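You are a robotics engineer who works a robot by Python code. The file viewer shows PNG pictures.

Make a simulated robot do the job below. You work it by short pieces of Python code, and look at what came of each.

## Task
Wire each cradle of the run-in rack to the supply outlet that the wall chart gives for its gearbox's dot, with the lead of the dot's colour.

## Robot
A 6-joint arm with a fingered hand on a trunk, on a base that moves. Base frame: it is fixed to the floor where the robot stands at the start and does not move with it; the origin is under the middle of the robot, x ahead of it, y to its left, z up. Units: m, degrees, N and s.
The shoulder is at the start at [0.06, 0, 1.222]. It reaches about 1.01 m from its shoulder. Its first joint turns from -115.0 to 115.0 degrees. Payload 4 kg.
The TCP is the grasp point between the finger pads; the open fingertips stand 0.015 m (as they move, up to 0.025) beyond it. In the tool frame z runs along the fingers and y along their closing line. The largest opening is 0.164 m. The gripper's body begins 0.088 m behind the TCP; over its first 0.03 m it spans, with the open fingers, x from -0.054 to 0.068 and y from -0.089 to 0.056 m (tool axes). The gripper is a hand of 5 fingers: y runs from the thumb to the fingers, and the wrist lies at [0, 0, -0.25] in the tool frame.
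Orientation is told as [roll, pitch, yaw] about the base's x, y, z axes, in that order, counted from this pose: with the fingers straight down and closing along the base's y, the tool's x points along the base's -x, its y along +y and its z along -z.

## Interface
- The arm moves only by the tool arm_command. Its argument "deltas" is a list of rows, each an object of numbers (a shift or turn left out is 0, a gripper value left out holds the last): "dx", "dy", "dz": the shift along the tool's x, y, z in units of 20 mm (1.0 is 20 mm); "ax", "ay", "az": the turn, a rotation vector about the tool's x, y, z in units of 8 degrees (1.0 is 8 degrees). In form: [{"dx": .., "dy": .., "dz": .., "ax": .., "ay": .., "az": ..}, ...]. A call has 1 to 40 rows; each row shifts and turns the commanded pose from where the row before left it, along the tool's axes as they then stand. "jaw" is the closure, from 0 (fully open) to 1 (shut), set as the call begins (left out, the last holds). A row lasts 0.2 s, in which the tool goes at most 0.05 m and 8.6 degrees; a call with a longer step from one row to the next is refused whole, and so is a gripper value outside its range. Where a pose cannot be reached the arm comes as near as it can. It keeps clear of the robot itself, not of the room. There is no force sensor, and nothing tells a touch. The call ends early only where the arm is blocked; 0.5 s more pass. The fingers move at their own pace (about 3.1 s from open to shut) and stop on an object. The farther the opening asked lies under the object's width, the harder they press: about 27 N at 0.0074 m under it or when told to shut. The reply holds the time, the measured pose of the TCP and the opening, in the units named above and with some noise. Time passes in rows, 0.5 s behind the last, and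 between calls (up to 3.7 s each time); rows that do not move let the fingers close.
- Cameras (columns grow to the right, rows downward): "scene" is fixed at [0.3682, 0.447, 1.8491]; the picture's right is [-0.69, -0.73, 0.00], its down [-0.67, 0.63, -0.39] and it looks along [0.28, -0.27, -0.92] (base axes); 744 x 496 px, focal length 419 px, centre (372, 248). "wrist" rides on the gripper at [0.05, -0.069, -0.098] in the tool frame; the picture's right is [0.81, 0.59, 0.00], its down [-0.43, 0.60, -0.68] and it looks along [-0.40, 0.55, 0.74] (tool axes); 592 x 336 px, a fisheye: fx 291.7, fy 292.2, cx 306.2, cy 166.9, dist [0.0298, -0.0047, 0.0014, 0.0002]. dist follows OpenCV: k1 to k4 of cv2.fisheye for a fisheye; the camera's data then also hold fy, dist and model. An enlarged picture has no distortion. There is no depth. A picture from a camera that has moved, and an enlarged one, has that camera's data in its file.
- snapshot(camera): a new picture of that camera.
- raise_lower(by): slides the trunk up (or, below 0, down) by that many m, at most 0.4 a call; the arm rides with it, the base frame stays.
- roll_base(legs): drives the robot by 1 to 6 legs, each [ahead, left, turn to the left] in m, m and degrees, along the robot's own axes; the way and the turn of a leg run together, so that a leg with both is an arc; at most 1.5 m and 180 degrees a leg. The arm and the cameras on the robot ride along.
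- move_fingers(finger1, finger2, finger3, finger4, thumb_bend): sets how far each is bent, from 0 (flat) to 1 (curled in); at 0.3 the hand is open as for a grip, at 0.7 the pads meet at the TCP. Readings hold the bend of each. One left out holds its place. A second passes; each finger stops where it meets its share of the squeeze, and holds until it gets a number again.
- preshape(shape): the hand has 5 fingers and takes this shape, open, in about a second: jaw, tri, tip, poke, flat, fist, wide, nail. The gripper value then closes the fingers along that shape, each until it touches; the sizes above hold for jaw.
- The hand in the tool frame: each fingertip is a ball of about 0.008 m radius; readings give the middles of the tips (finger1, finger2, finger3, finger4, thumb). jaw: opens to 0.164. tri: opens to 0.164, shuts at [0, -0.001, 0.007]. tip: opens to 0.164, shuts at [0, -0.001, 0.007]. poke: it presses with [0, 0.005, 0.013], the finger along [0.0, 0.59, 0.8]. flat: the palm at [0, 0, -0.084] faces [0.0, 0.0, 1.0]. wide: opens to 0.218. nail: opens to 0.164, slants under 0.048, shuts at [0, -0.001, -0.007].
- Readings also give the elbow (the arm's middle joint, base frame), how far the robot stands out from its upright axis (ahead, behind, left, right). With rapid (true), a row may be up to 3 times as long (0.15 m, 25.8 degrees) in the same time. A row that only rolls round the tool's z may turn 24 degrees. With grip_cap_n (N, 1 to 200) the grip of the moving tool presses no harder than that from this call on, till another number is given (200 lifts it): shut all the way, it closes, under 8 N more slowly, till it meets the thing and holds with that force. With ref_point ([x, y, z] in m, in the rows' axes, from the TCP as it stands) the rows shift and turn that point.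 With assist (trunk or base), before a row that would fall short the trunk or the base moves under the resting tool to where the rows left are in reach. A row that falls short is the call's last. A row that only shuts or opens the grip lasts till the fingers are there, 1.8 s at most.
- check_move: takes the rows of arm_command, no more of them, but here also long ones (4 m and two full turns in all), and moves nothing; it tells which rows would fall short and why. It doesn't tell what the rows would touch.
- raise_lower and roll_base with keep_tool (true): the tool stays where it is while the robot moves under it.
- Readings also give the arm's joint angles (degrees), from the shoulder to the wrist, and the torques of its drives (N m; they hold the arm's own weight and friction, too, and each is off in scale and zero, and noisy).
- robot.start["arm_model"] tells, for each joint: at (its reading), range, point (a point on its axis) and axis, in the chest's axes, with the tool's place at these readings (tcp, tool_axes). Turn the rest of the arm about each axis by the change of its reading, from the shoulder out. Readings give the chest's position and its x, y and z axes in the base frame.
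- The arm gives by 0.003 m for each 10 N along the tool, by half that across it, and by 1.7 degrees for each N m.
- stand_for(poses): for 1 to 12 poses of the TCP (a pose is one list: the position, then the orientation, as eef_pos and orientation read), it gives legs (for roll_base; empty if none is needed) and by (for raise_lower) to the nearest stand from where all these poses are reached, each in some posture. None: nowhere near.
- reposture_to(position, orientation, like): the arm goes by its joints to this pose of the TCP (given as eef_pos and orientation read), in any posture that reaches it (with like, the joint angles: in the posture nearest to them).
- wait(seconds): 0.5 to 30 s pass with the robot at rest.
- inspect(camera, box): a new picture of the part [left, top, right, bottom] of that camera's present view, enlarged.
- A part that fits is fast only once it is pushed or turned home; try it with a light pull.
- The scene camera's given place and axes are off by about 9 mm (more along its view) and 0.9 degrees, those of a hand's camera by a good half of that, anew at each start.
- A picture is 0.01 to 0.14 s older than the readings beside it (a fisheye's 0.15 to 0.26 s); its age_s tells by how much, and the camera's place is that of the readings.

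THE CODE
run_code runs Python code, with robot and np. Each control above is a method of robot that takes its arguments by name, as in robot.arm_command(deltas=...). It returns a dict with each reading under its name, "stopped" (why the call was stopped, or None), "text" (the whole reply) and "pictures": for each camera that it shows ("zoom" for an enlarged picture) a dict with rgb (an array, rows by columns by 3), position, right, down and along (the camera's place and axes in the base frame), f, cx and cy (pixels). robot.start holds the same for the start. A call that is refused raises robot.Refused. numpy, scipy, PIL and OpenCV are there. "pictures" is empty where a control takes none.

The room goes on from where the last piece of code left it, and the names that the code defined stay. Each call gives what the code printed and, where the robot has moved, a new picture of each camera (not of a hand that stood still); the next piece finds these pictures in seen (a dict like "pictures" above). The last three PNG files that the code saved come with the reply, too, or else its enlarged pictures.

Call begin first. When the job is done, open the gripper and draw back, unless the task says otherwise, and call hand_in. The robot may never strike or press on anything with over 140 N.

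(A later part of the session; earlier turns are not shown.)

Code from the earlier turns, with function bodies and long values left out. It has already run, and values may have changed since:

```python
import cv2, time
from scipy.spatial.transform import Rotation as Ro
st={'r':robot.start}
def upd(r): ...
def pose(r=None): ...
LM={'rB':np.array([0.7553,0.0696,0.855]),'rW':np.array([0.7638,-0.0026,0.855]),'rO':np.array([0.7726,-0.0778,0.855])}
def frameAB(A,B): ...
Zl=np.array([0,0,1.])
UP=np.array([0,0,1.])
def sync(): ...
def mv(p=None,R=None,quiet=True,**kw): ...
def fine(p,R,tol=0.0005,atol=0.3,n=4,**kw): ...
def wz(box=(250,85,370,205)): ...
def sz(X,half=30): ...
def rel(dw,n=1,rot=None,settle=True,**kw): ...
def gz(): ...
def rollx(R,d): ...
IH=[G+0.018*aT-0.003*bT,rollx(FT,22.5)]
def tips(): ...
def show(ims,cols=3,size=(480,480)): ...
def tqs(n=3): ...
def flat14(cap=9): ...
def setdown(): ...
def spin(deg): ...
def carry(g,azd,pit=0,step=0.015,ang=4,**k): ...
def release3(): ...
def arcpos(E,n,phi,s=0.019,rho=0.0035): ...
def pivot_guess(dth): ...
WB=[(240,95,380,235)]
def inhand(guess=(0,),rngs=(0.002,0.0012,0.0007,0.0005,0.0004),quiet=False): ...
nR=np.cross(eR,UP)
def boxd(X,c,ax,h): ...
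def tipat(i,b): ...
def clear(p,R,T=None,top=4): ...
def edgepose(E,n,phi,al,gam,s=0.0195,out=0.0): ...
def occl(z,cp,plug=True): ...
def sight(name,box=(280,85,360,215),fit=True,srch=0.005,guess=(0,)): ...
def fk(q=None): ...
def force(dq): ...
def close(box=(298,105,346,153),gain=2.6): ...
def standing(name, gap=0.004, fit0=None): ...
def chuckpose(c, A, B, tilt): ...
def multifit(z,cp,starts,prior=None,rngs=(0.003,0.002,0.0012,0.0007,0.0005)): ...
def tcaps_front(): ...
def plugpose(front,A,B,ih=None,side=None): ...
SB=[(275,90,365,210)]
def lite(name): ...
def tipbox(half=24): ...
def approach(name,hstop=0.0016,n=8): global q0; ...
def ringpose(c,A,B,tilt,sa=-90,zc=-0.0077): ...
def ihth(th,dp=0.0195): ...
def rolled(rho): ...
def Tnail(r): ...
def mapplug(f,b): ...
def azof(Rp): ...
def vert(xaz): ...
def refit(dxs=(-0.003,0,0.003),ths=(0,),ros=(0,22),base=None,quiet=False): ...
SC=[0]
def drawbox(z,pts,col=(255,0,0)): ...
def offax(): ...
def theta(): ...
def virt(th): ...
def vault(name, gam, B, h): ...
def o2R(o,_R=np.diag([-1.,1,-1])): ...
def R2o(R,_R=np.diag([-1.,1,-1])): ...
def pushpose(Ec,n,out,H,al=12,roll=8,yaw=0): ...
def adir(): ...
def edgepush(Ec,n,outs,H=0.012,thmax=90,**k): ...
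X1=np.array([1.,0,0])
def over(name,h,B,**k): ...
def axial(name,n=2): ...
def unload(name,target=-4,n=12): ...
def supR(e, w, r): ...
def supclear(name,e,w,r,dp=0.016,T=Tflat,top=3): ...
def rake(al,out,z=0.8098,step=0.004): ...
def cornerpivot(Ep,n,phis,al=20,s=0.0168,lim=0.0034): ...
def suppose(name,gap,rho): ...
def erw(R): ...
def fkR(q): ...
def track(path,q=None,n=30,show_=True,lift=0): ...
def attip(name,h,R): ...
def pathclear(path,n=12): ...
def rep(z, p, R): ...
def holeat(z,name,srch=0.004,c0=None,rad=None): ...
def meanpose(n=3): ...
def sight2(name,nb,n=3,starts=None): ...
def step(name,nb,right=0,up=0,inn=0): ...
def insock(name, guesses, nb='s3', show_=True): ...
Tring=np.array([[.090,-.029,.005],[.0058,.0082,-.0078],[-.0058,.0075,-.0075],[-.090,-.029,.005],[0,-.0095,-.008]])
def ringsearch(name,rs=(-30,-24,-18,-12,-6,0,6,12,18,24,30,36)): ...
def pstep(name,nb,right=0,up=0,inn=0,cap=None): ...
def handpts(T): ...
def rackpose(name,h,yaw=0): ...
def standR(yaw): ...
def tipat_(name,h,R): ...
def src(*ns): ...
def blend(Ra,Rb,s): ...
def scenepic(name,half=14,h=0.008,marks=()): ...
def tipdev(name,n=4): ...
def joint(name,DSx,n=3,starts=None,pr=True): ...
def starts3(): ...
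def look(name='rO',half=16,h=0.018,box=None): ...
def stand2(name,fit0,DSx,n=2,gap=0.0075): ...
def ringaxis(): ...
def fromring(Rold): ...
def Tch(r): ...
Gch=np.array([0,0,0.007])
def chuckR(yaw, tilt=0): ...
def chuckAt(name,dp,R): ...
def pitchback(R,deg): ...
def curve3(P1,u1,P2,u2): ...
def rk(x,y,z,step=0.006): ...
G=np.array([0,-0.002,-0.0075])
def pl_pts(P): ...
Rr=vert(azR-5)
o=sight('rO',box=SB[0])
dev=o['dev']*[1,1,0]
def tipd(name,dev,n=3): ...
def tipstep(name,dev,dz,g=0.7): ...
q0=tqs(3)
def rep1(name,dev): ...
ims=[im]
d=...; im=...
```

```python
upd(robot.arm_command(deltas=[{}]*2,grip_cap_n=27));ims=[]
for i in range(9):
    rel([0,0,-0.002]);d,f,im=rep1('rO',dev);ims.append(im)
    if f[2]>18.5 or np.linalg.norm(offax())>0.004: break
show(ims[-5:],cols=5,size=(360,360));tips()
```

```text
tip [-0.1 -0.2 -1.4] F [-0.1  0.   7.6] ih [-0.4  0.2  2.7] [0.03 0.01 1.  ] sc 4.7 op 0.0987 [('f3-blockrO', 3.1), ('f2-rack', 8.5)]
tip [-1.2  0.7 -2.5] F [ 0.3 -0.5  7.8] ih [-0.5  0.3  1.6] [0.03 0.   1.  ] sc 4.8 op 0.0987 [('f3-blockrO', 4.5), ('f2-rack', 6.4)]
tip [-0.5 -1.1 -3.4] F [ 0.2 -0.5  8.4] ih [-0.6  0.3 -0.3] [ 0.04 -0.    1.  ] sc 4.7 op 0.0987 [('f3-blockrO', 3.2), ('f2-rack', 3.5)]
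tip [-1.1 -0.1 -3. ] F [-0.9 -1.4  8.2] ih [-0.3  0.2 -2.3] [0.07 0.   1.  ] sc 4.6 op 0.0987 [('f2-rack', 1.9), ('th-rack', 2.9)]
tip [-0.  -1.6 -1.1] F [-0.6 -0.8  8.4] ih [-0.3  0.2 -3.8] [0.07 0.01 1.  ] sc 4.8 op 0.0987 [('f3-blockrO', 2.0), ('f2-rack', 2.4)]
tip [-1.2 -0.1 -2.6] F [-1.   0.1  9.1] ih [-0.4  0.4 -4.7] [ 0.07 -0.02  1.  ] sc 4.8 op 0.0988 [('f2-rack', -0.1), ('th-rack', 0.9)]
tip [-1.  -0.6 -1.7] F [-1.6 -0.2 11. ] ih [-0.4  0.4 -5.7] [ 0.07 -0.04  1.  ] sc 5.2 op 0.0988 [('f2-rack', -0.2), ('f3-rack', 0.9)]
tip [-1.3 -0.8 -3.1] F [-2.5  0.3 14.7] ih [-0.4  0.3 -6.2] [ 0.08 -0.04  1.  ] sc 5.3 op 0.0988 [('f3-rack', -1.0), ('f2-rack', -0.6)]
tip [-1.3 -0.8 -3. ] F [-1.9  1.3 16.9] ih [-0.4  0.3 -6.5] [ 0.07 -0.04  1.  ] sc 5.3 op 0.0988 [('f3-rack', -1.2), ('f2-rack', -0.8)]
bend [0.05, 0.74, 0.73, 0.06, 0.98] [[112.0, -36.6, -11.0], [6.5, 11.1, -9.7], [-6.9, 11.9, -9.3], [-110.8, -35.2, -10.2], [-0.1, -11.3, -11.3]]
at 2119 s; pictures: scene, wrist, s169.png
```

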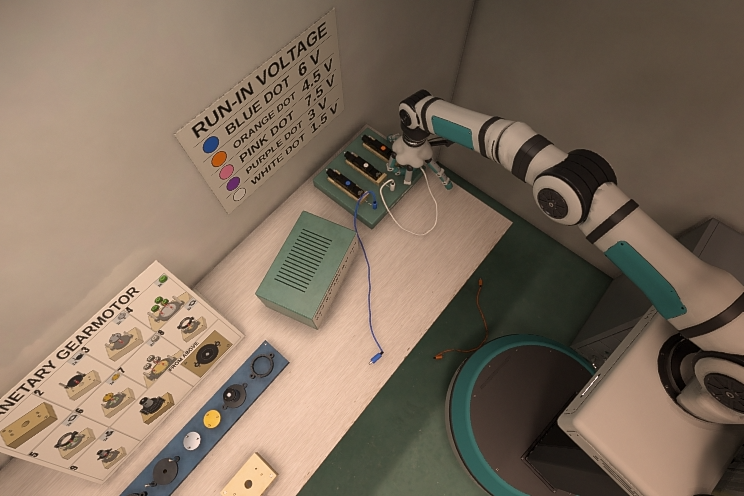

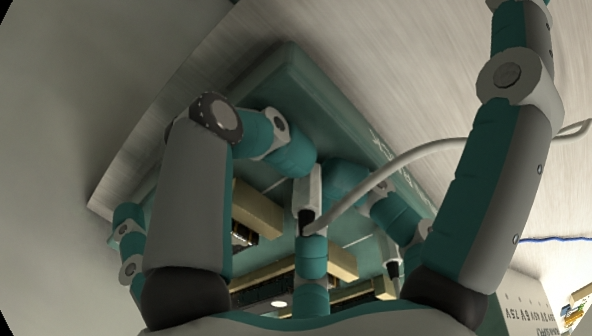

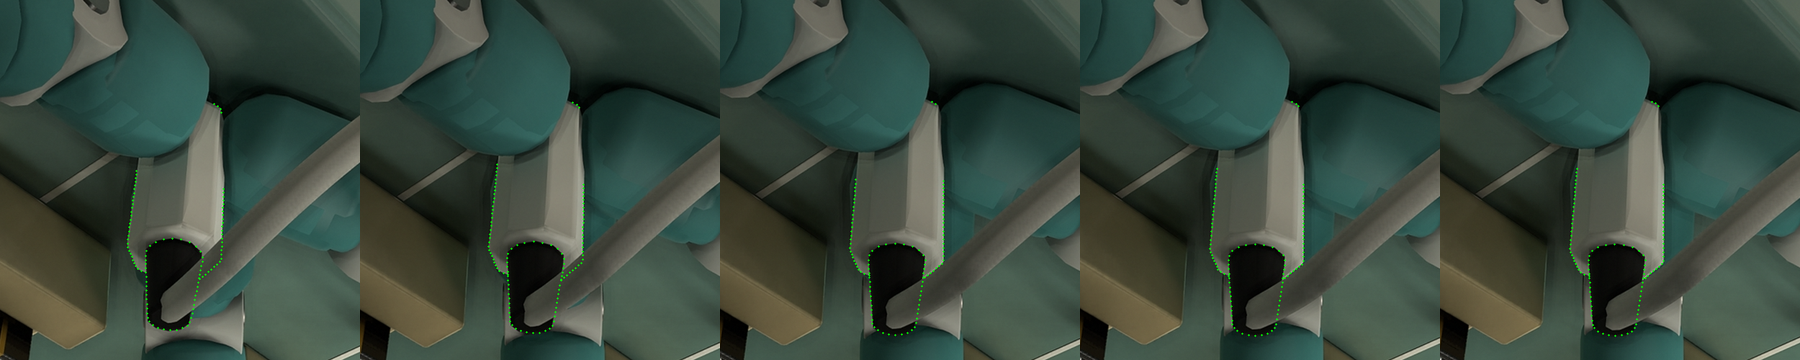

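```python
for i in range(5):
    rel([0,0,0.0018]);f=force(tqs(2)-q0);print(np.round(f,1),np.round(1000*(gz()-LM['rO']),1))
    if f[2]<2.5: break
def pitchG(deg,dz=0,axis=1):
    p,R=meanpose(3);g=p+R@G;R2=Ro.from_rotvec(R[:,axis]*np.radians(deg)).as_matrix()@R
    rel((g+[0,0,dz]-R2@G)-p,3,rot=R[:,axis]*deg)
pitchG(-6,0.0005);d,f,im=rep1('rO',dev);tips();ims=[im]
Tt=np.array(st['r']['fingertips']);Tt[0]=Tring[0];Tt[3]=Tring[3];print(clear(*pose(),Tt,3))
show(ims)
```

```text
[-1.  -1.1 15. ] [-1.7 -1.4  7. ]
[-0.2  0.9 11.3] [-1.8 -1.6  7.2]
[-0.8 -0.4  7.8] [-1.8 -1.6  7.7]
[-0.1 -0.4  6.3] [-1.5 -1.1  8.1]
[ 0.4 -0.5  4.4] [-1.7 -1.1  8.4]
tip [-0.2 -1.3 -3.2] F [-2.3 -1.2  4.9] ih [-0.2 -0.1 -4.5] [ 0.12 -0.04  0.99] sc 5.4 op 0.0988 [('f2-rack', -1.2), ('th-rack', 0.3)]
bend [0.04, 0.74, 0.73, 0.06, 0.62] [[112.0, -36.6, -11.0], [5.4, 11.3, -8.0], [-7.6, 12.3, -8.4], [-110.8, -35.2, -10.2], [0.7, -11.3, -9.0]]
[('f4-rack', -4.5), ('f2-rack', -1.2), ('th-rack', 0.3)]
at 2133 s; pictures: scene, wrist, s170.png
```

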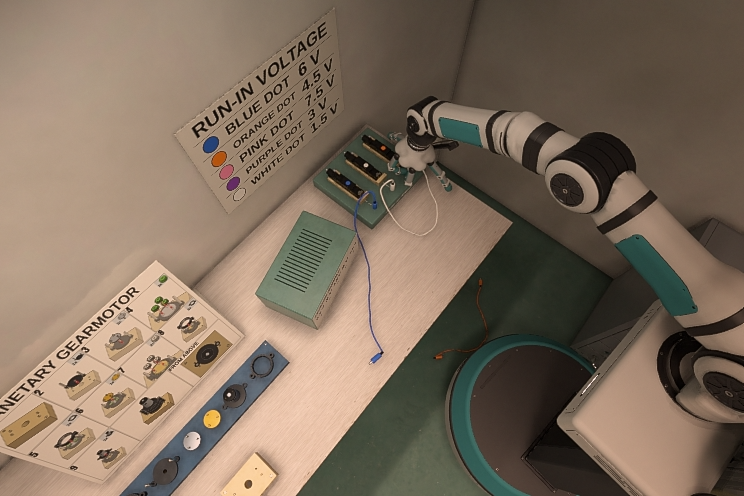

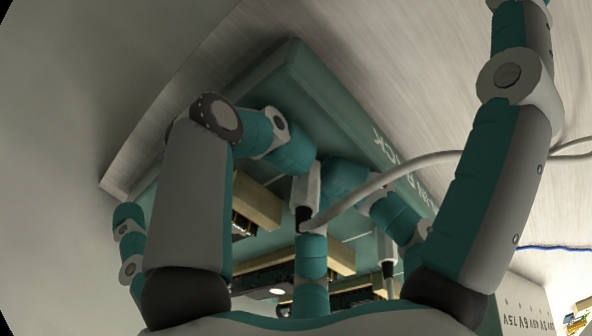

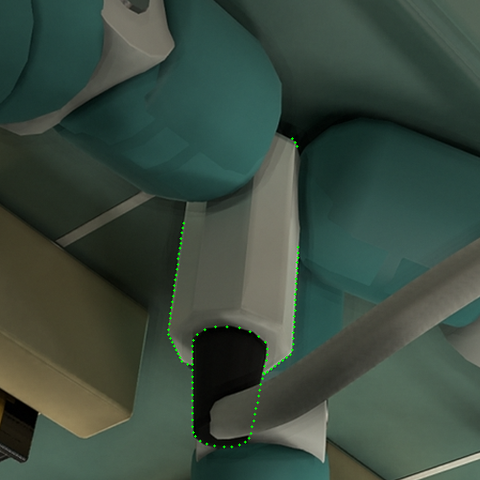

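```python
rel([0,0,0.002]);d,f,im=rep1('rO',dev);ims=[im]
if f[2]>2.8: rel([0,0,0.0012]);d,f,im=rep1('rO',dev)
upd(robot.arm_command(deltas=[{}]*3,jaw=0.925,grip_cap_n=4));tips()
def rep2(name,dev,dz):
    a=IH[1][:,0];im=refit(dxs=(dz-0.002,dz,dz+0.002),ros=(0,),ths=(-5,0,5),quiet=True);d=tipd(name,dev);f=force(tqs(2)-q0)
    print('tip',np.round(1000*d,1),'F',np.round(f,1),'ih',np.round(1000*IH[0],1),np.round(IH[1][:,0],2),'sc %.1f'%SC[0],'op',st['r']['opening'],clear(*pose(),top=2));return d,f,im
d,f,im=rep2('rO',dev,0);ims.append(im)
rel([0,0,0.005],2);d,f,im=rep2('rO',dev,0.004);ims.append(im)
show(ims)
```

```text
tip [-0.5 -0.9 -2.2] F [-0.8  1.7  2.6] ih [-0.4  0.3 -4.1] [ 0.11 -0.02  0.99] sc 5.3 op 0.0988 [('f2-rack', 0.5), ('th-rack', 2.0)]
bend [0.04, 0.73, 0.72, 0.06, 0.62] [[112.0, -36.6, -11.0], [5.8, 13.0, -7.7], [-8.5, 13.0, -7.2], [-110.8, -35.2, -10.2], [0.0, -12.1, -9.3]]
tip [-0.5 -0.2 -1.9] F [-1.1  0.6  2.7] ih [-0.6  0.8 -4. ] [ 0.11 -0.    0.99] sc 5.3 op 0.0117 [('f2-rack', 0.2), ('f3-rack', 2.1)]
tip [-1.1 -1.3 -3.1] F [-1.1  0.1  0.9] ih [ 0.9 -0.   0.3] [ 0.11 -0.02  0.99] sc 5.2 op 0.0119 [('f3-blockrO', 2.9), ('f2-rack', 3.4)]
at 2144 s; pictures: scene, wrist, s171.png
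```

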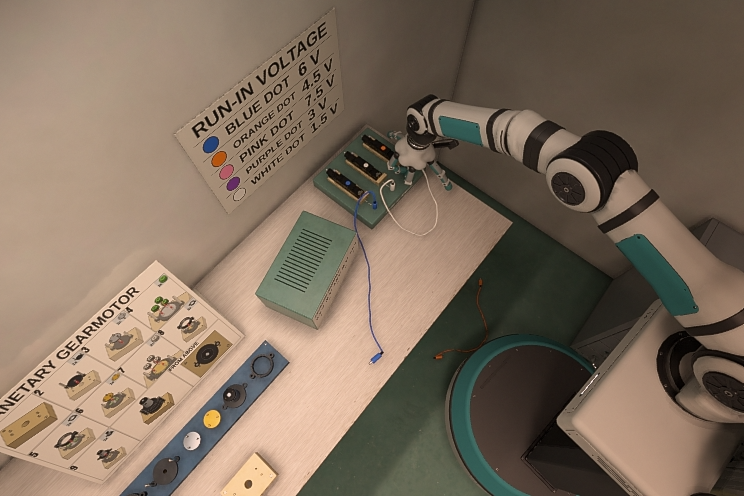

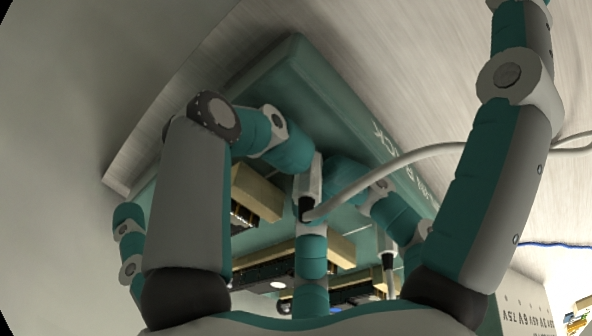

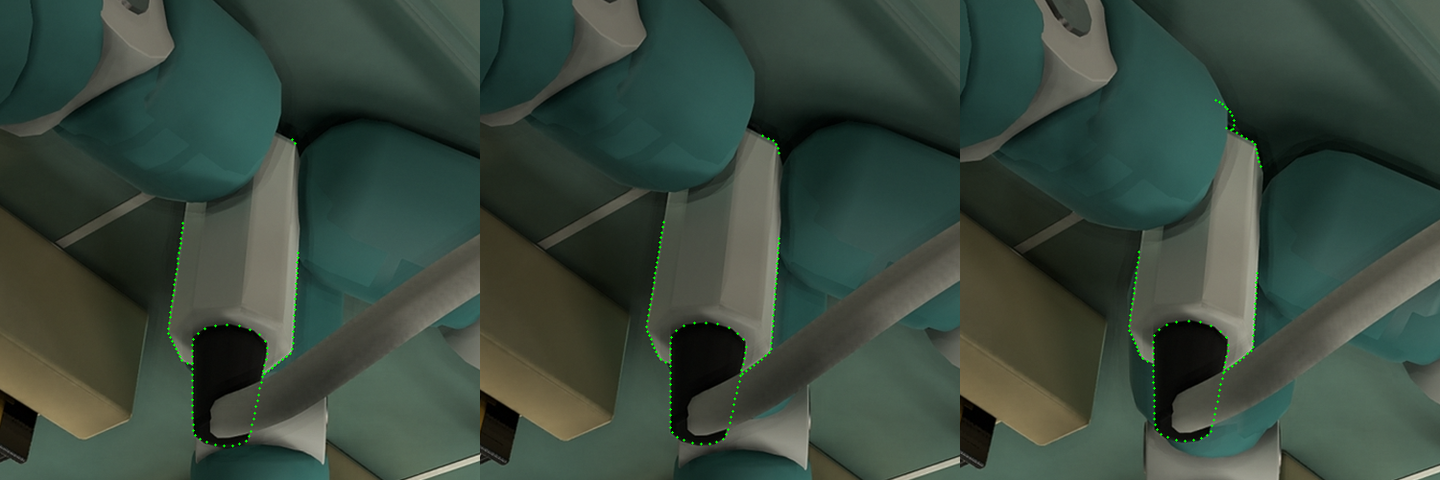

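```python
pitchG(3,0.0045);IH[1]=Ro.from_rotvec([0,np.radians(-3),0]).as_matrix()@IH[1];d,f,im=rep2('rO',dev,0.0045);ims=[im]
pitchG(3,0.0045);IH[1]=Ro.from_rotvec([0,np.radians(-3),0]).as_matrix()@IH[1];d,f,im=rep2('rO',dev,0.0045);ims.append(im)
print('off',np.round(1000*offax(),1))
if np.linalg.norm(offax())<0.003:
    upd(robot.arm_command(deltas=[{}]*3,jaw=1.0,grip_cap_n=27));tips();d,f,im=rep2('rO',dev,0);ims.append(im)
show(ims)
```

```text
tip [-0.6 -0.5 -1.8] F [-0.2  0.2 -0.9] ih [-0.1  0.5  4.2] [ 0.08 -0.02  1.  ] sc 4.6 op 0.0127 [('f3-blockrO', 4.2), ('f2-rack', 8.5)]
tip [-1.1 -1.3 -1.4] F [-0.1 -0.6 -1.2] ih [-0.3  0.1  7.4] [ 0.04 -0.02  1.  ] sc 4.5 op 0.0126 [('f3-blockrO', 4.8), ('f3-rack', 13.4)]
off [-0.9  2.4  0.1]
bend [0.2, 0.74, 0.73, 0.21, 0.62] [[96.7, -30.6, 1.5], [6.7, 10.1, -7.8], [-7.7, 12.0, -7.7], [-96.8, -30.8, 2.1], [0.1, -10.9, -8.9]]
tip [-0.8 -1.3 -2. ] F [-0.9 -1.5 -0.4] ih [-0.4  0.4  8.1] [ 0.05 -0.02  1.  ] sc 4.6 op 0.0097 [('f4-rack', 1.0), ('f3-blockrO', 4.7)]
at 2159 s; pictures: scene, wrist, s172.png
```

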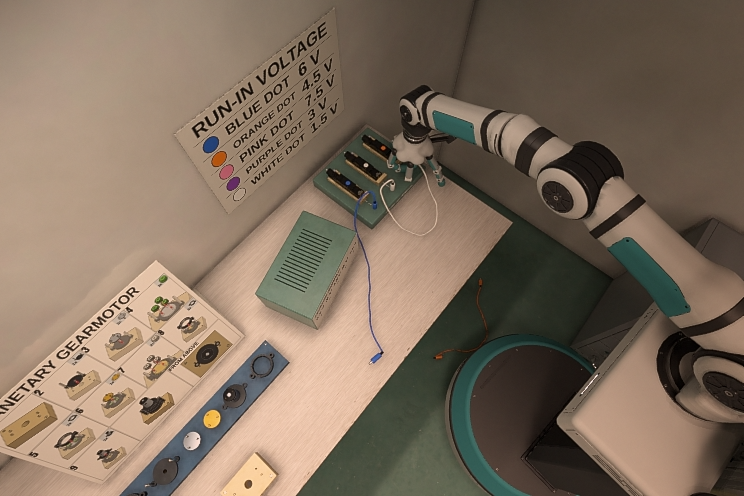

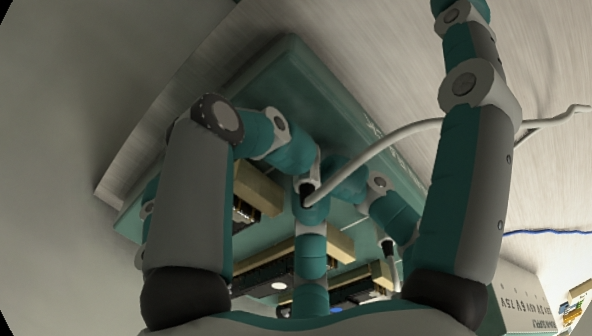

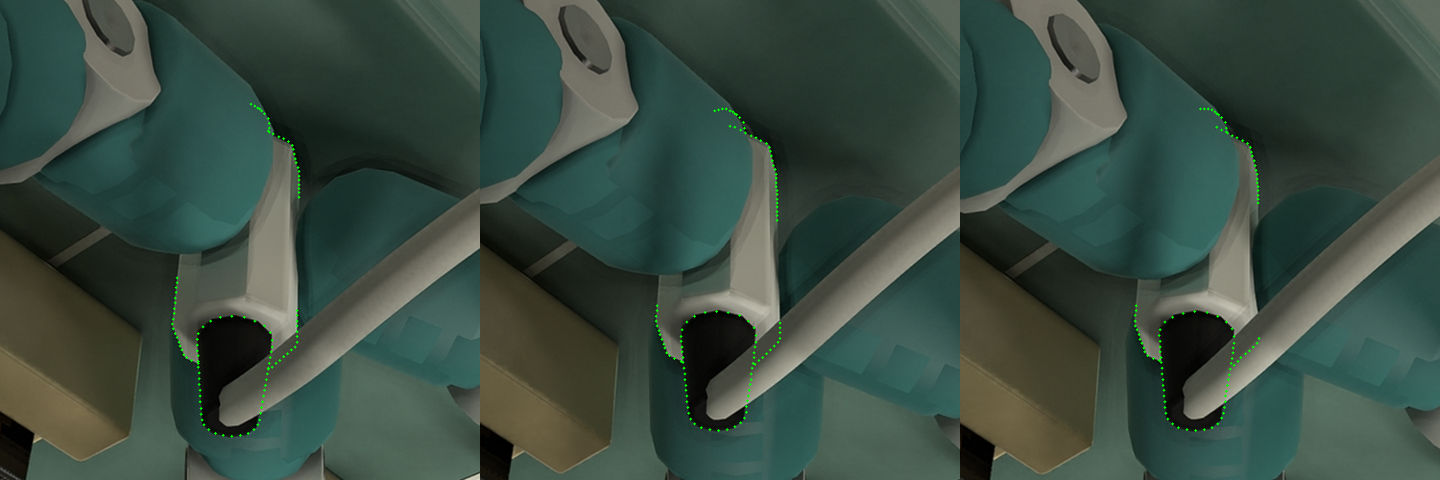

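```python
flat14(cap=27);tips();d,f,im=rep1('rO',dev);z0=IH[0][2];ims=[im]
for i in range(10):
    aw=pose()[1]@IH[1][:,0];rel([0.005*aw[0],0.005*aw[1],-0.002]);d,f,im=rep1('rO',dev);ims.append(im)
    if f[2]>18.5 or np.linalg.norm(offax())>0.004 or z0-IH[0][2]>0.0045: break
show(ims[-5:],cols=5,size=(360,360));tips()
```

```text
bend [0.08, 0.74, 0.73, 0.08, 0.97] [[110.2, -36.0, -9.3], [3.8, 10.6, -7.7], [-7.7, 12.0, -7.7], [-109.8, -36.6, -9.4], [0.1, -10.9, -8.9]]
tip [-0.9 -1.8 -2.1] F [-0.8 -1.4 -0.7] ih [-0.4  0.   8.2] [ 0.06 -0.05  1.  ] sc 4.4 op 0.0992 [('f3-blockrO', 4.7), ('f2-rack', 12.8)]
tip [-0.7 -1.5 -2. ] F [-1.7 -0.3  2.6] ih [-0.4  0.3  8. ] [ 0.07 -0.03  1.  ] sc 4.4 op 0.0992 [('f3-blockrO', 4.4), ('f2-rack', 12.7)]
tip [-0.8 -1.6 -2.1] F [-0.9  0.1  5.3] ih [-0.5  0.4  7.9] [ 0.07 -0.03  1.  ] sc 4.5 op 0.0992 [('f3-blockrO', 4.4), ('f2-rack', 12.4)]
tip [-0.8 -0.6 -2.9] F [-1.5  0.1  8.1] ih [-0.5  0.3  7.8] [ 0.08 -0.04  1.  ] sc 4.3 op 0.0993 [('f3-blockrO', 4.3), ('f2-rack', 11.9)]
tip [-1.5 -1.4 -1.9] F [-1.9  0.5 10.1] ih [-0.5  0.2  7.3] [ 0.09 -0.04  1.  ] sc 4.2 op 0.0993 [('f3-blockrO', 4.7), ('f3-rack', 13.2)]
tip [-1.5 -1.5 -2.2] F [-1.7  1.5 11.4] ih [-0.5  0.2  7.4] [ 0.09 -0.04  0.99] sc 4.4 op 0.0993 [('f3-blockrO', 4.6), ('f3-rack', 12.9)]
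tip [-1.2 -2.2 -7.9] F [-1.2  1.8  9.9] ih [-0.5 -0.2  7.2] [ 0.09 -0.05  0.99] sc 4.3 op 0.0993 [('f3-blockrO', 3.4), ('f3-rack', 7.1)]
tip [-1.3 -2.4 -7.9] F [-1.8  1.9 11.5] ih [-0.4 -0.3  7.1] [ 0.08 -0.05  0.99] sc 4.5 op 0.0993 [('f3-blockrO', 3.4), ('f3-rack', 6.9)]
tip [-1.9 -3.1 -7.5] F [-2.1  0.7 14.9] ih [-0.4 -0.4  6.7] [ 0.08 -0.06  0.99] sc 4.5 op 0.0994 [('f3-blockrO', 3.8), ('f3-rack', 7.0)]
tip [-3.2 -3.2 -7.3] F [-2.5  0.6 17.4] ih [-0.3 -0.1  5.4] [ 0.07 -0.08  0.99] sc 4.7 op 0.0995 [('f3-blockrO', 4.6), ('f2-rack', 5.9)]
tip [-2.8 -4.  -6.6] F [ 0.8  0.7 18.1] ih [-0.3 -0.1  4.7] [ 0.07 -0.09  0.99] sc 4.7 op 0.0995 [('f3-blockrO', 4.0), ('f3-rack', 5.9)]
bend [0.02, 0.74, 0.73, 0.01, 1.0] [[111.3, -36.1, -10.7], [4.0, 11.8, -9.0], [-9.6, 12.9, -8.7], [-111.4, -36.3, -10.1], [0.4, -8.4, -12.3]]
at 2197 s; pictures: scene, wrist, s173.png
```

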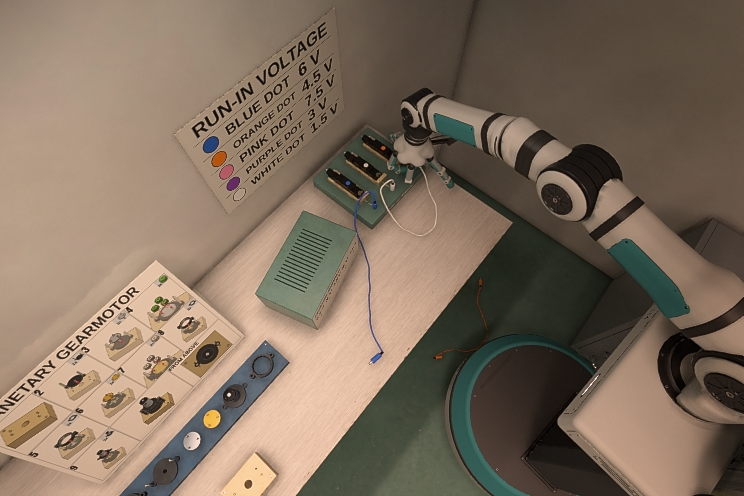

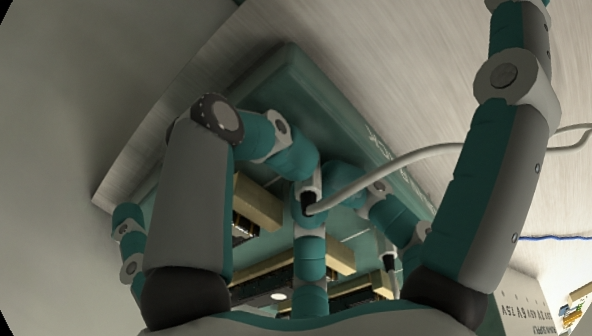

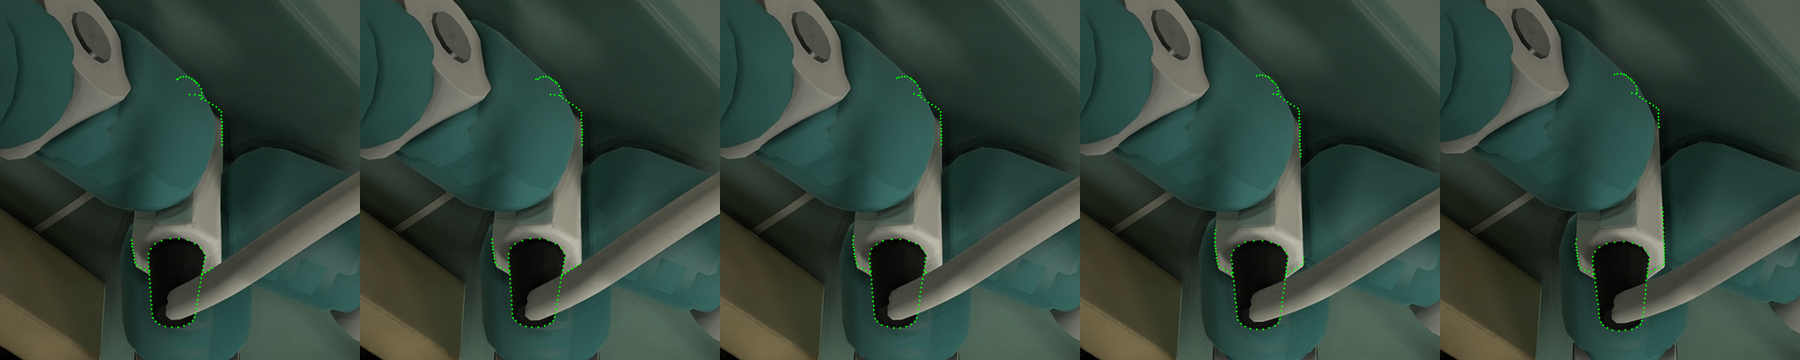

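```python
f=unload('rO',target=0)
upd(robot.arm_command(deltas=[{}]*5,jaw=0.87,grip_cap_n=5));tips();print(np.round(force(tqs(2)-q0),1))
rel([0,0,0.012],3);rel([0,0,0.02],3);A=[wz((230,90,390,250))['rgb']]
upd(robot.arm_command(deltas=[{}]*4,jaw=0.7,grip_cap_n=200));rel([0,0,0.05],4);A+=[wz((230,20,430,220))['rgb'],sz(LM['rO']+0.02*UP,55)['rgb']]
show(A,size=(560,560))
```

```text
pos 7.1 F n 17.7 e1 -0.6 e2 -1.0 0.0995
   pos 7.3 F n 11.9 e1 -0.4 e2 -0.2 0.0995
   pos 7.6 F n 5.9 e1 0.0 e2 -2.7 0.0999
   pos 6.7 F n 3.0 e1 0.2 e2 -3.8 0.0999
   pos 6.9 F n 2.5 e1 -0.3 e2 -2.5 0.0999
   pos 7.0 F n 0.6 e1 -0.3 e2 -3.5 0.0999
bend [0.0, 0.71, 0.71, 0.0, 0.59] [[113.8, -36.3, -10.7], [10.4, 14.9, -7.8], [-11.0, 15.3, -7.9], [-113.1, -36.7, -10.8], [0.0, -18.0, -8.9]]
[ 0.3  0.1 -0.2]
at 2217 s; pictures: scene, wrist, s174.png
```

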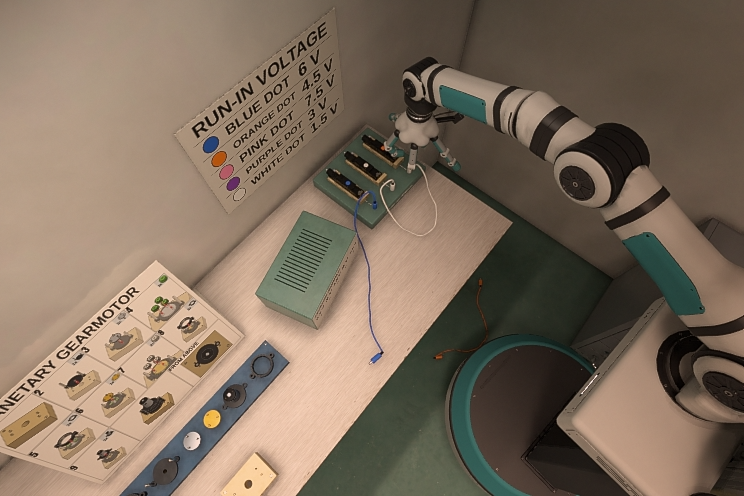

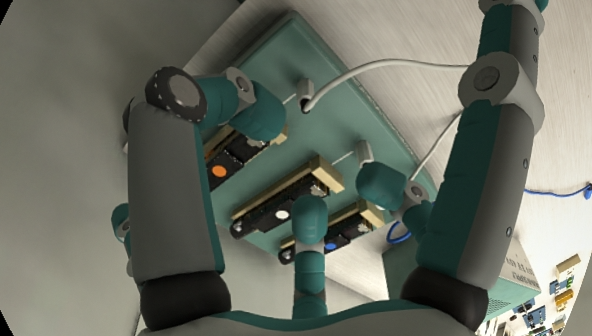

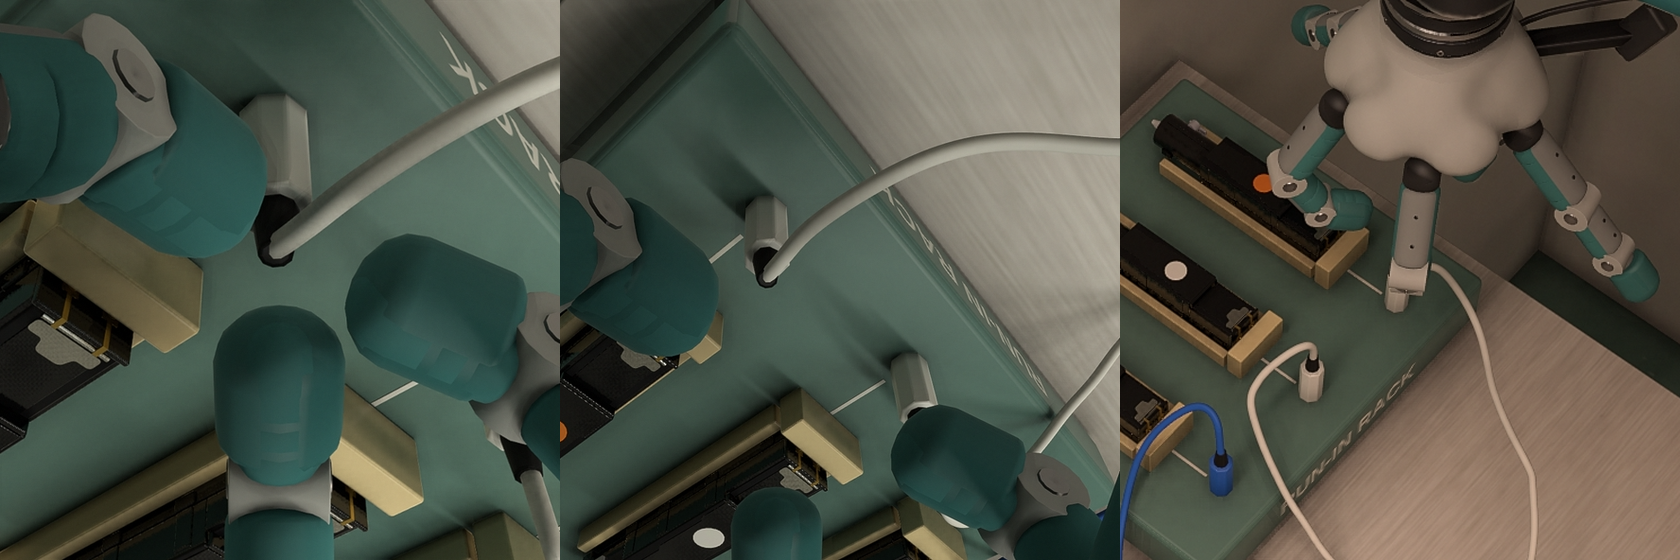

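```python
mv(np.array([0.77,-0.075,1.0]),Rr);upd(robot.preshape(shape='jaw'));upd(robot.arm_command(deltas=[{}]*12,jaw=0.81,grip_cap_n=200));upd(robot.wait(seconds=1));tips()
mv(np.array([0.77,-0.075,1.0]),vert(100));Rc=chuckR(-84);mv(np.array([0.78,-0.075,0.98]),Rc)
P=chuckAt('rO',0.062,Rc);print(pathclear([P]));mv(*P,step=0.012);upd(robot.wait(seconds=1));print(st['r']['joint angles'])
t_,R_,im=standing('rO',fit0=(LM['rO']+0.001*UP,rollx(frameAB(-UP,nR),10)))
show([im,wz((210,60,410,260))['rgb'],sz(LM['rO']+0.03*UP,35)['rgb']],size=(560,560))
```

```text
bend [0.62, 0.63, 0.62, 0.63, 0.62] [[21.4, -7.3, 6.2], [13.8, 19.3, 5.8], [-13.7, 19.3, 6.9], [-22.2, -7.1, 7.1], [0.4, -22.9, 6.3]]
[('f1-cradlerO', 30.8)]
[6.0, 71.2, 0.0, 44.6, -0.1, 63.5, 71.1]
standing: gap 3.1 e1 -1.2 e2 -1.1 lean e1 0.4 e2 0.3 sc 5.1
at 2234 s; pictures: scene, wrist, s175.png
```

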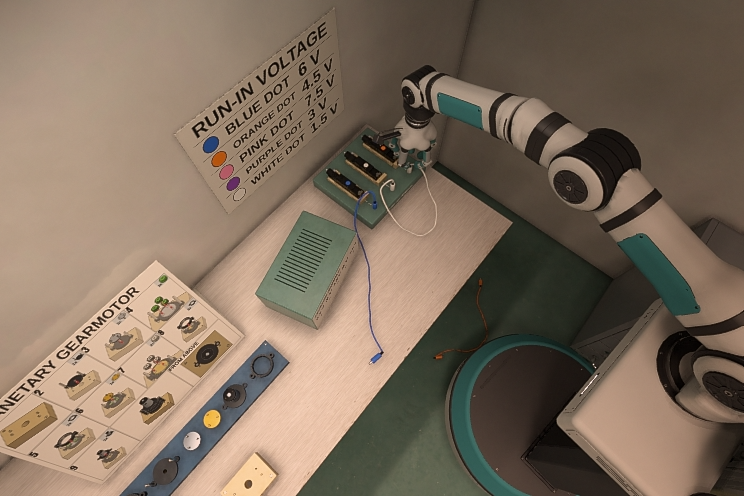

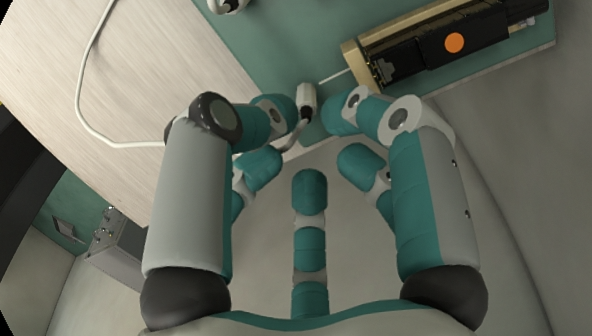

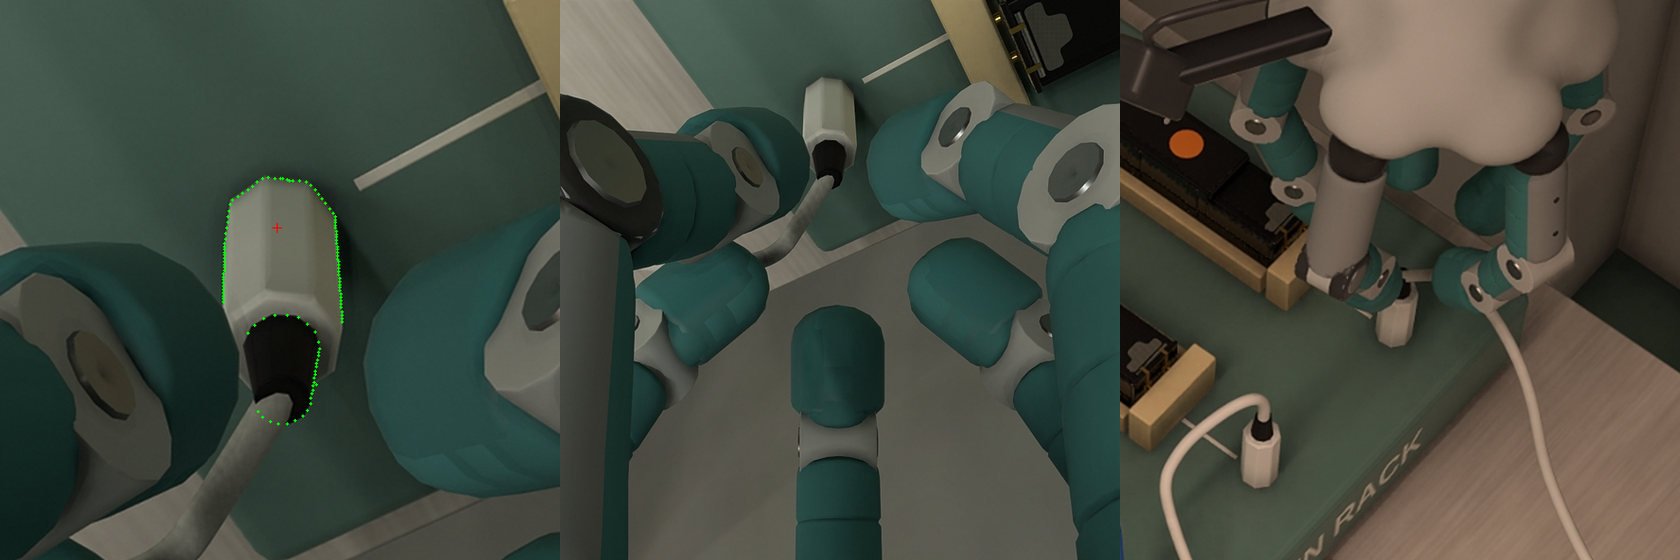

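```python
ims=[];q0=tqs(2)
for dp_ in (0.048,0.038,0.030):
    mv(*chuckAt('rO',dp_,Rc),step=0.004);f=force(tqs(2)-q0);print(dp_,np.round(f,1),clear(*pose(),top=2));ims.append(wz((230,80,390,240))['rgb'])
ims.append(sz(LM['rO']+0.03*UP,30)['rgb'])
show(ims,cols=4,size=(450,450))
```

```text
0.048 [ 0.2  0.  -0.4] [('f1-blockrO', 21.8), ('f1-cradlerO', 22.0)]
0.038 [ 0.1 -0.1 -0.2] [('f1-blockrO', 11.4), ('f1-cradlerO', 13.5)]
0.03 [ 0.2  0.1 -0.5] [('f1-blockrO', 4.5), ('f1-cradlerO', 7.1)]
at 2241 s; pictures: scene, wrist, s176.png
```

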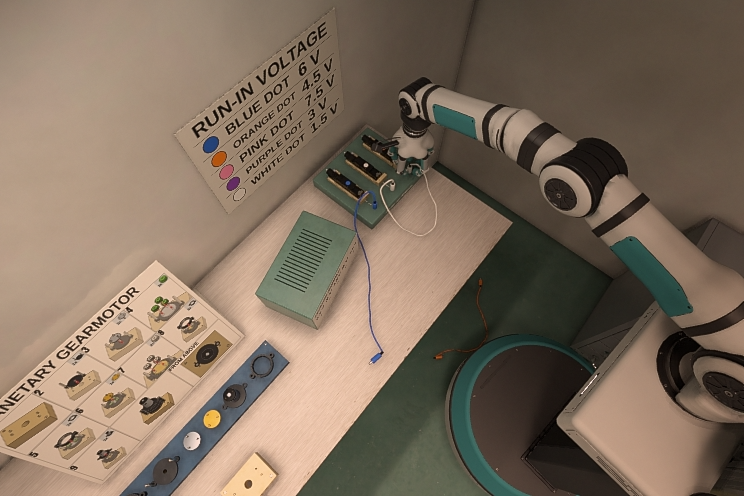

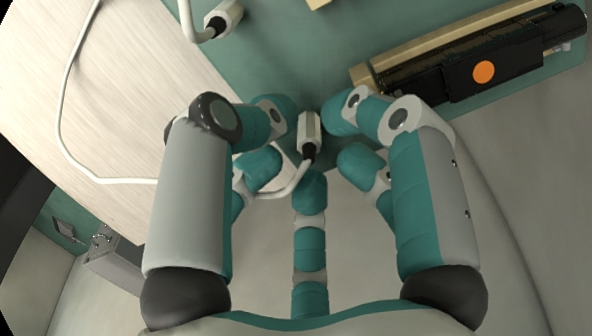

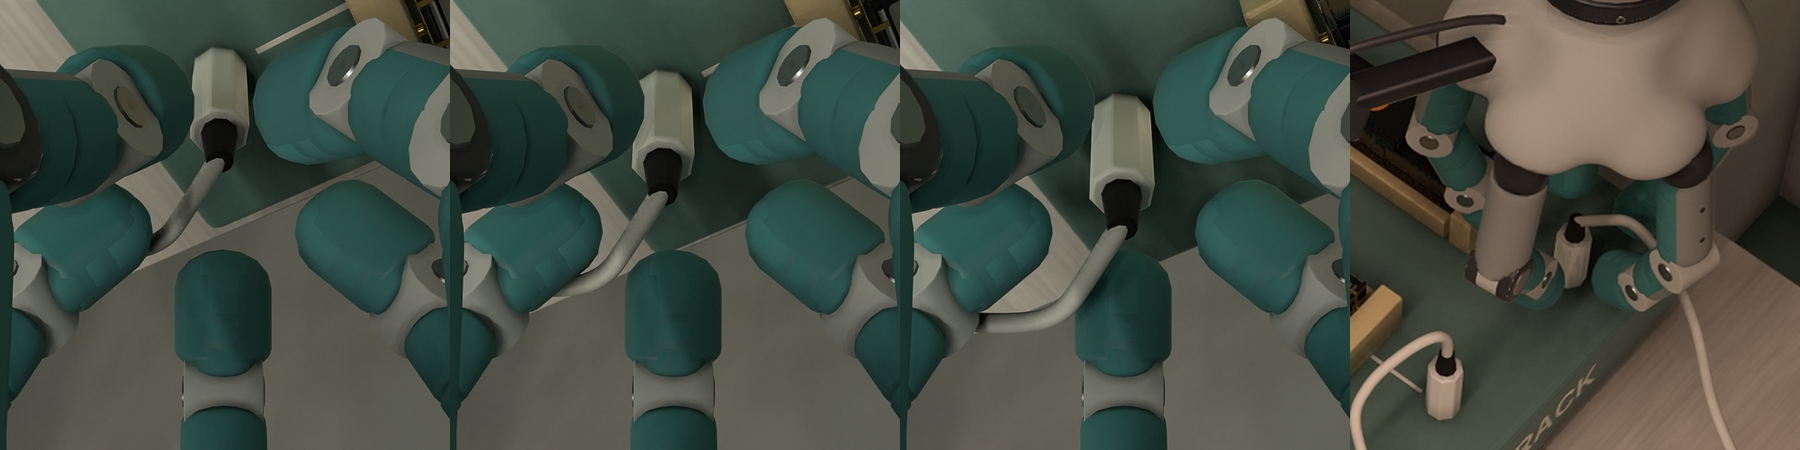

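```python
upd(robot.arm_command(deltas=[{}]*3,jaw=0.87));Rc=chuckR(-77);fine(*chuckAt('rO',0.020,Rc),step=0.003,ang=2,n=2);tips();print(np.round(force(tqs(2)-q0),1),clear(*pose(),top=2))
G=Gch.copy();p,R=meanpose(3);IH[:]=[R.T@(LM['rO']+0.001*UP-p),R.T@R_];print(np.round(1000*IH[0],1));aT=np.array([1.,0,0]);WB[0]=(245,85,375,215)
im=refit(dxs=(0,),ros=(0,11,22,33))
show([im,sz(LM['rO']+0.02*UP,25)['rgb']],size=(560,560))
```

```text
fine 1 [-0.2  0.4  1.9] [0.   0.   0.01] J [6.0, 75.8, 0.0, 41.8, 0.1, 62.1, 64.2]
bend [0.65, 0.65, 0.65, 0.65, 0.65] [[18.4, -5.4, 5.3], [12.0, 14.9, 6.7], [-11.3, 14.9, 6.4], [-17.4, -6.3, 5.9], [0.3, -19.2, 7.2]]
[ 0.1 -0.  -0. ] [('f1-blockrO', 3.9), ('f2-blockrO', 5.5)]
[ 0.   0.4 27.9]
front [ 1.6 -0.5 26.9] tip [ 1.5 -0.3 35.9] axis [-0.018  0.015  1.   ] theta 88.7 | grip from front 19.8 axis off [ 2.  -0.7  0. ] sc 5.4
at 2248 s; pictures: scene, wrist, s177.png
```

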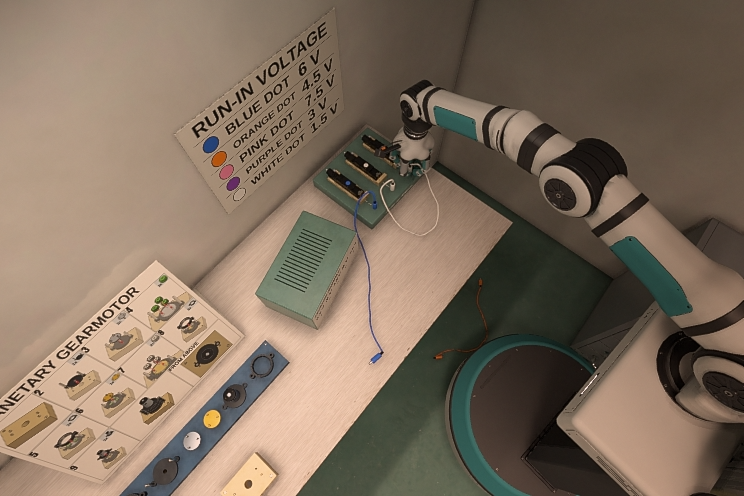

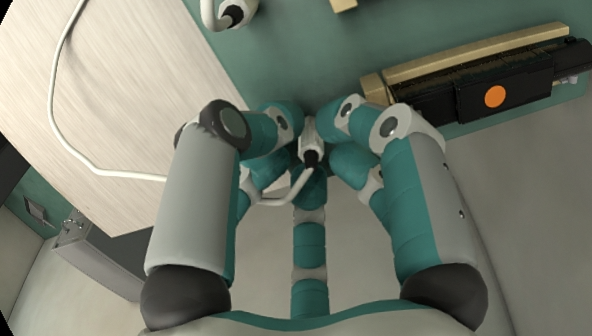

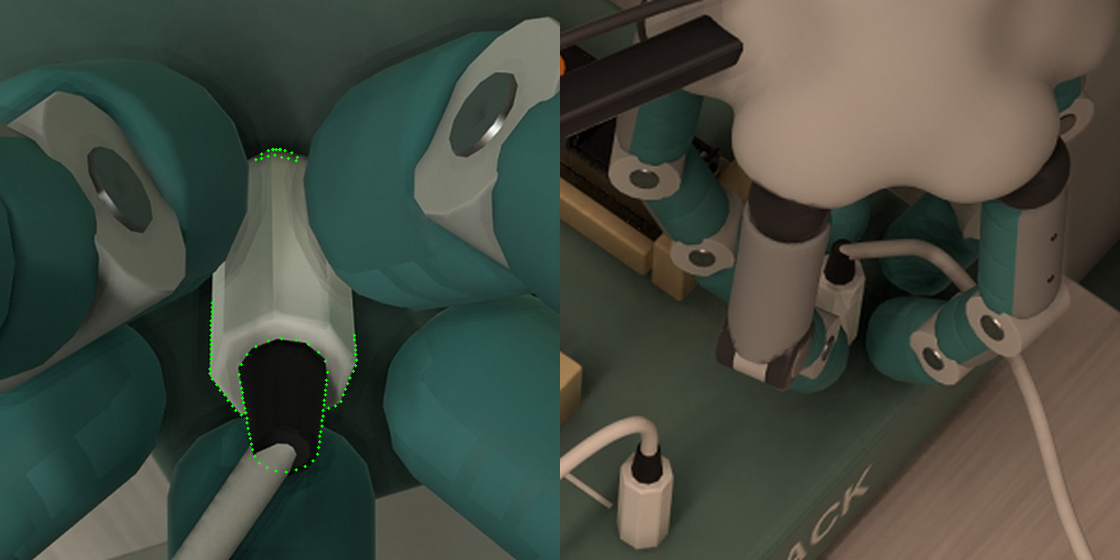

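```python
p,R=pose();rel(R@np.array([0.0008,0,0.0018]));q0=tqs(3)
upd(robot.arm_command(deltas=[{}]*6,jaw=1.0,grip_cap_n=6));print(np.round(force(tqs(2)-q0),1),st['r']['opening']);tips();im1=refit(dxs=(0,-0.002),ros=(0,))
upd(robot.arm_command(deltas=[{}]*4,jaw=1.0,grip_cap_n=27));print(np.round(force(tqs(2)-q0),1),st['r']['opening']);tips();im2=refit(dxs=(0,),ros=(0,))
pS,RS=meanpose(6);print('hole in tool by kinematics',np.round(1000*RS.T@(LM['rO']+0.001*UP-pS),1),'up in tool',np.round(RS.T@UP,3))
show([im1,im2,sz(LM['rO']+0.02*UP,25)['rgb']],size=(560,560))
```

```text
[-0.2  1.7  0. ] 0.0067
bend [0.67, 0.68, 0.68, 0.68, 0.68] [[11.5, -4.1, 7.5], [6.8, 9.5, 7.3], [-7.6, 9.1, 7.2], [-10.9, -4.1, 6.1], [0.5, -11.7, 7.3]]
front [ 2.4 -1.9 18.1] tip [ 1.2 -0.4 26.9] axis [-0.127  0.171  0.977] theta 77.7 | grip from front 10.2 axis off [ 3.7 -3.7  1.1] sc 4.6
[-0.2  2.5 -2. ] 0.0068
bend [0.68, 0.69, 0.69, 0.69, 0.68] [[10.9, -3.2, 6.4], [5.6, 8.8, 5.3], [-6.4, 8.5, 7.0], [-10.3, -2.5, 6.1], [-0.2, -10.9, 6.9]]
front [ 2.7 -1.7 17.2] tip [ 1.6 -0.1 26. ] axis [-0.119  0.175  0.977] theta 77.8 | grip from front 9.4 axis off [ 3.8 -3.3  1.1] sc 4.1
hole in tool by kinematics [ 1.6  1.2 25.4] up in tool [ 0.  0. -1.]
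at 2258 s; pictures: scene, wrist, s178.png
```

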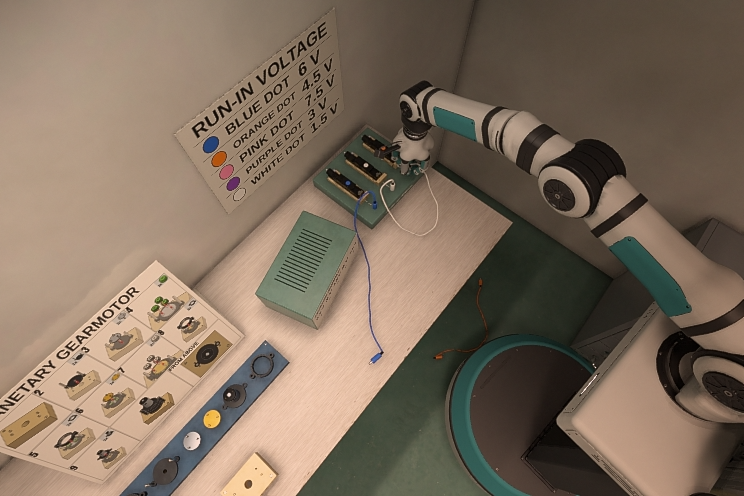

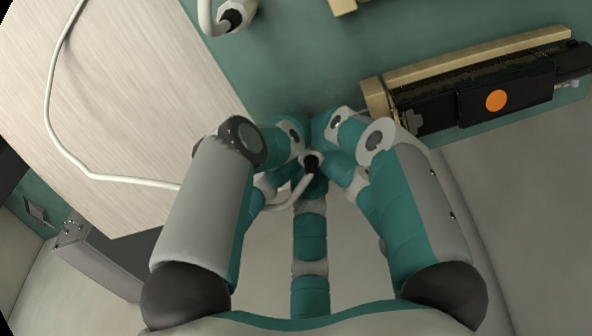

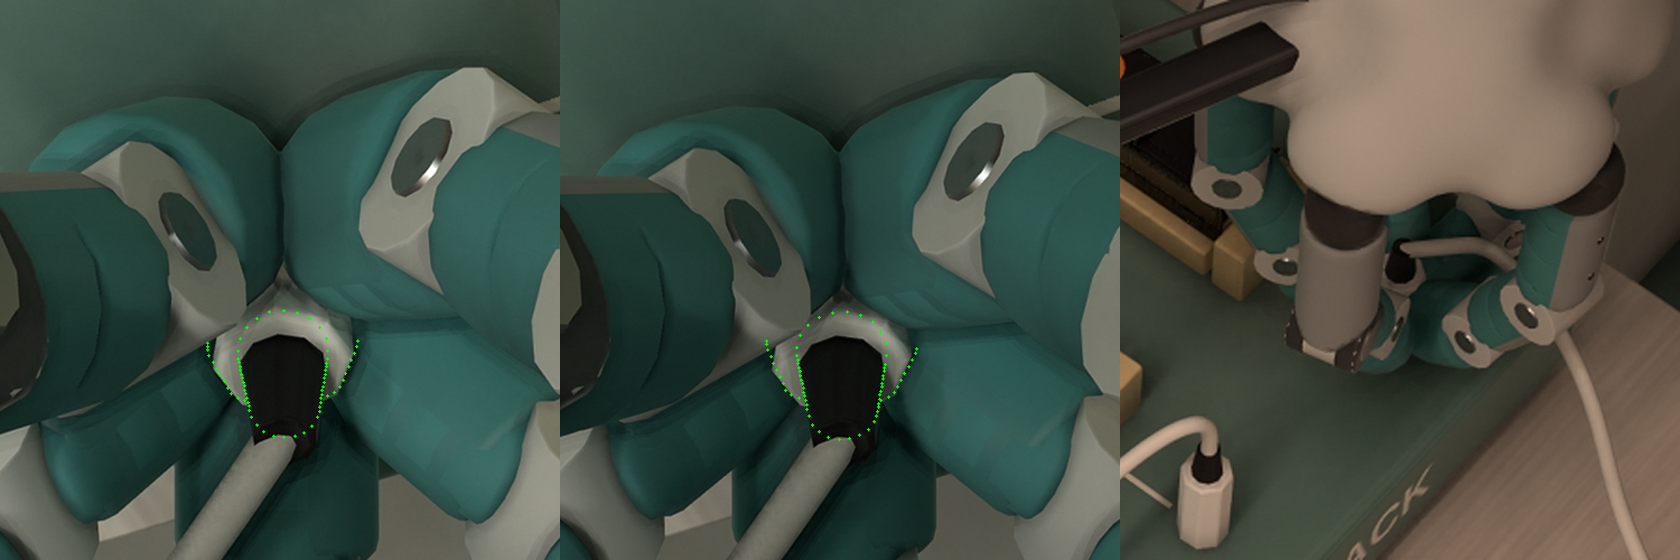

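```python
BB=(285,135,335,185)
def bootimg(): return wz(BB)['rgb']
def bootshift(ref,im):
    g=lambda x:np.log(cv2.GaussianBlur(cv2.cvtColor(x,cv2.COLOR_RGB2GRAY).astype(np.float32),(0,0),2)+10)
    a,b=g(ref),g(im);H=a.shape[0];s=H/50;tp=a[int(15*s):int(31*s),int(17*s):int(35*s)];m=cv2.matchTemplate(b,tp,cv2.TM_CCOEFF_NORMED);_,v,_,l=cv2.minMaxLoc(m)
    return np.round([(l[0]-int(17*s))/s*0.44,(l[1]-int(15*s))/s*0.44,v],2)
IH[:]=[np.array([0.0003,0,0.0255]),frameAB(Zl,X1)];REF=bootimg();rk0=sz(np.array([0.79,-0.02,0.84]),45)['rgb'];ims=[REF]
for i in range(12):
    rel([0,0,0.002]);f=force(tqs(2)-q0);p,_=meanpose(2);im=bootimg();print(np.round(1000*(p-pS),1),'F',np.round(f,1),bootshift(REF,im),st['r']['opening'])
    if (p-pS)[2]>0.008 or f[2]<-19 or abs(bootshift(REF,im)[1])>2: break
ims+=[im,rk0,sz(np.array([0.79,-0.02,0.84]),45)['rgb']];show(ims,cols=4,size=(450,450))
```

```text
[-0.5  0.   0.2] F [ 2.6  1.8 -5.4] [0. 0. 1.] 0.0068
[ 0.3 -0.6  2. ] F [-0.6  1.7 -8.7] [ 0.04 -0.07  1.  ] 0.0067
[ 1.1 -0.4  3.2] F [ 1.   1.6 -8.6] [ 0.   -0.04  1.  ] 0.0067
[ 2.5 -0.1  7.9] F [-0.2  0.4  0.3] [0.   0.   0.99] 0.0072
[1.1 1.5 9.9] F [-0.   0.1 -0.1] [ 0.   -0.04  1.  ] 0.0072
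at 2274 s; pictures: scene, wrist, s179.png
```

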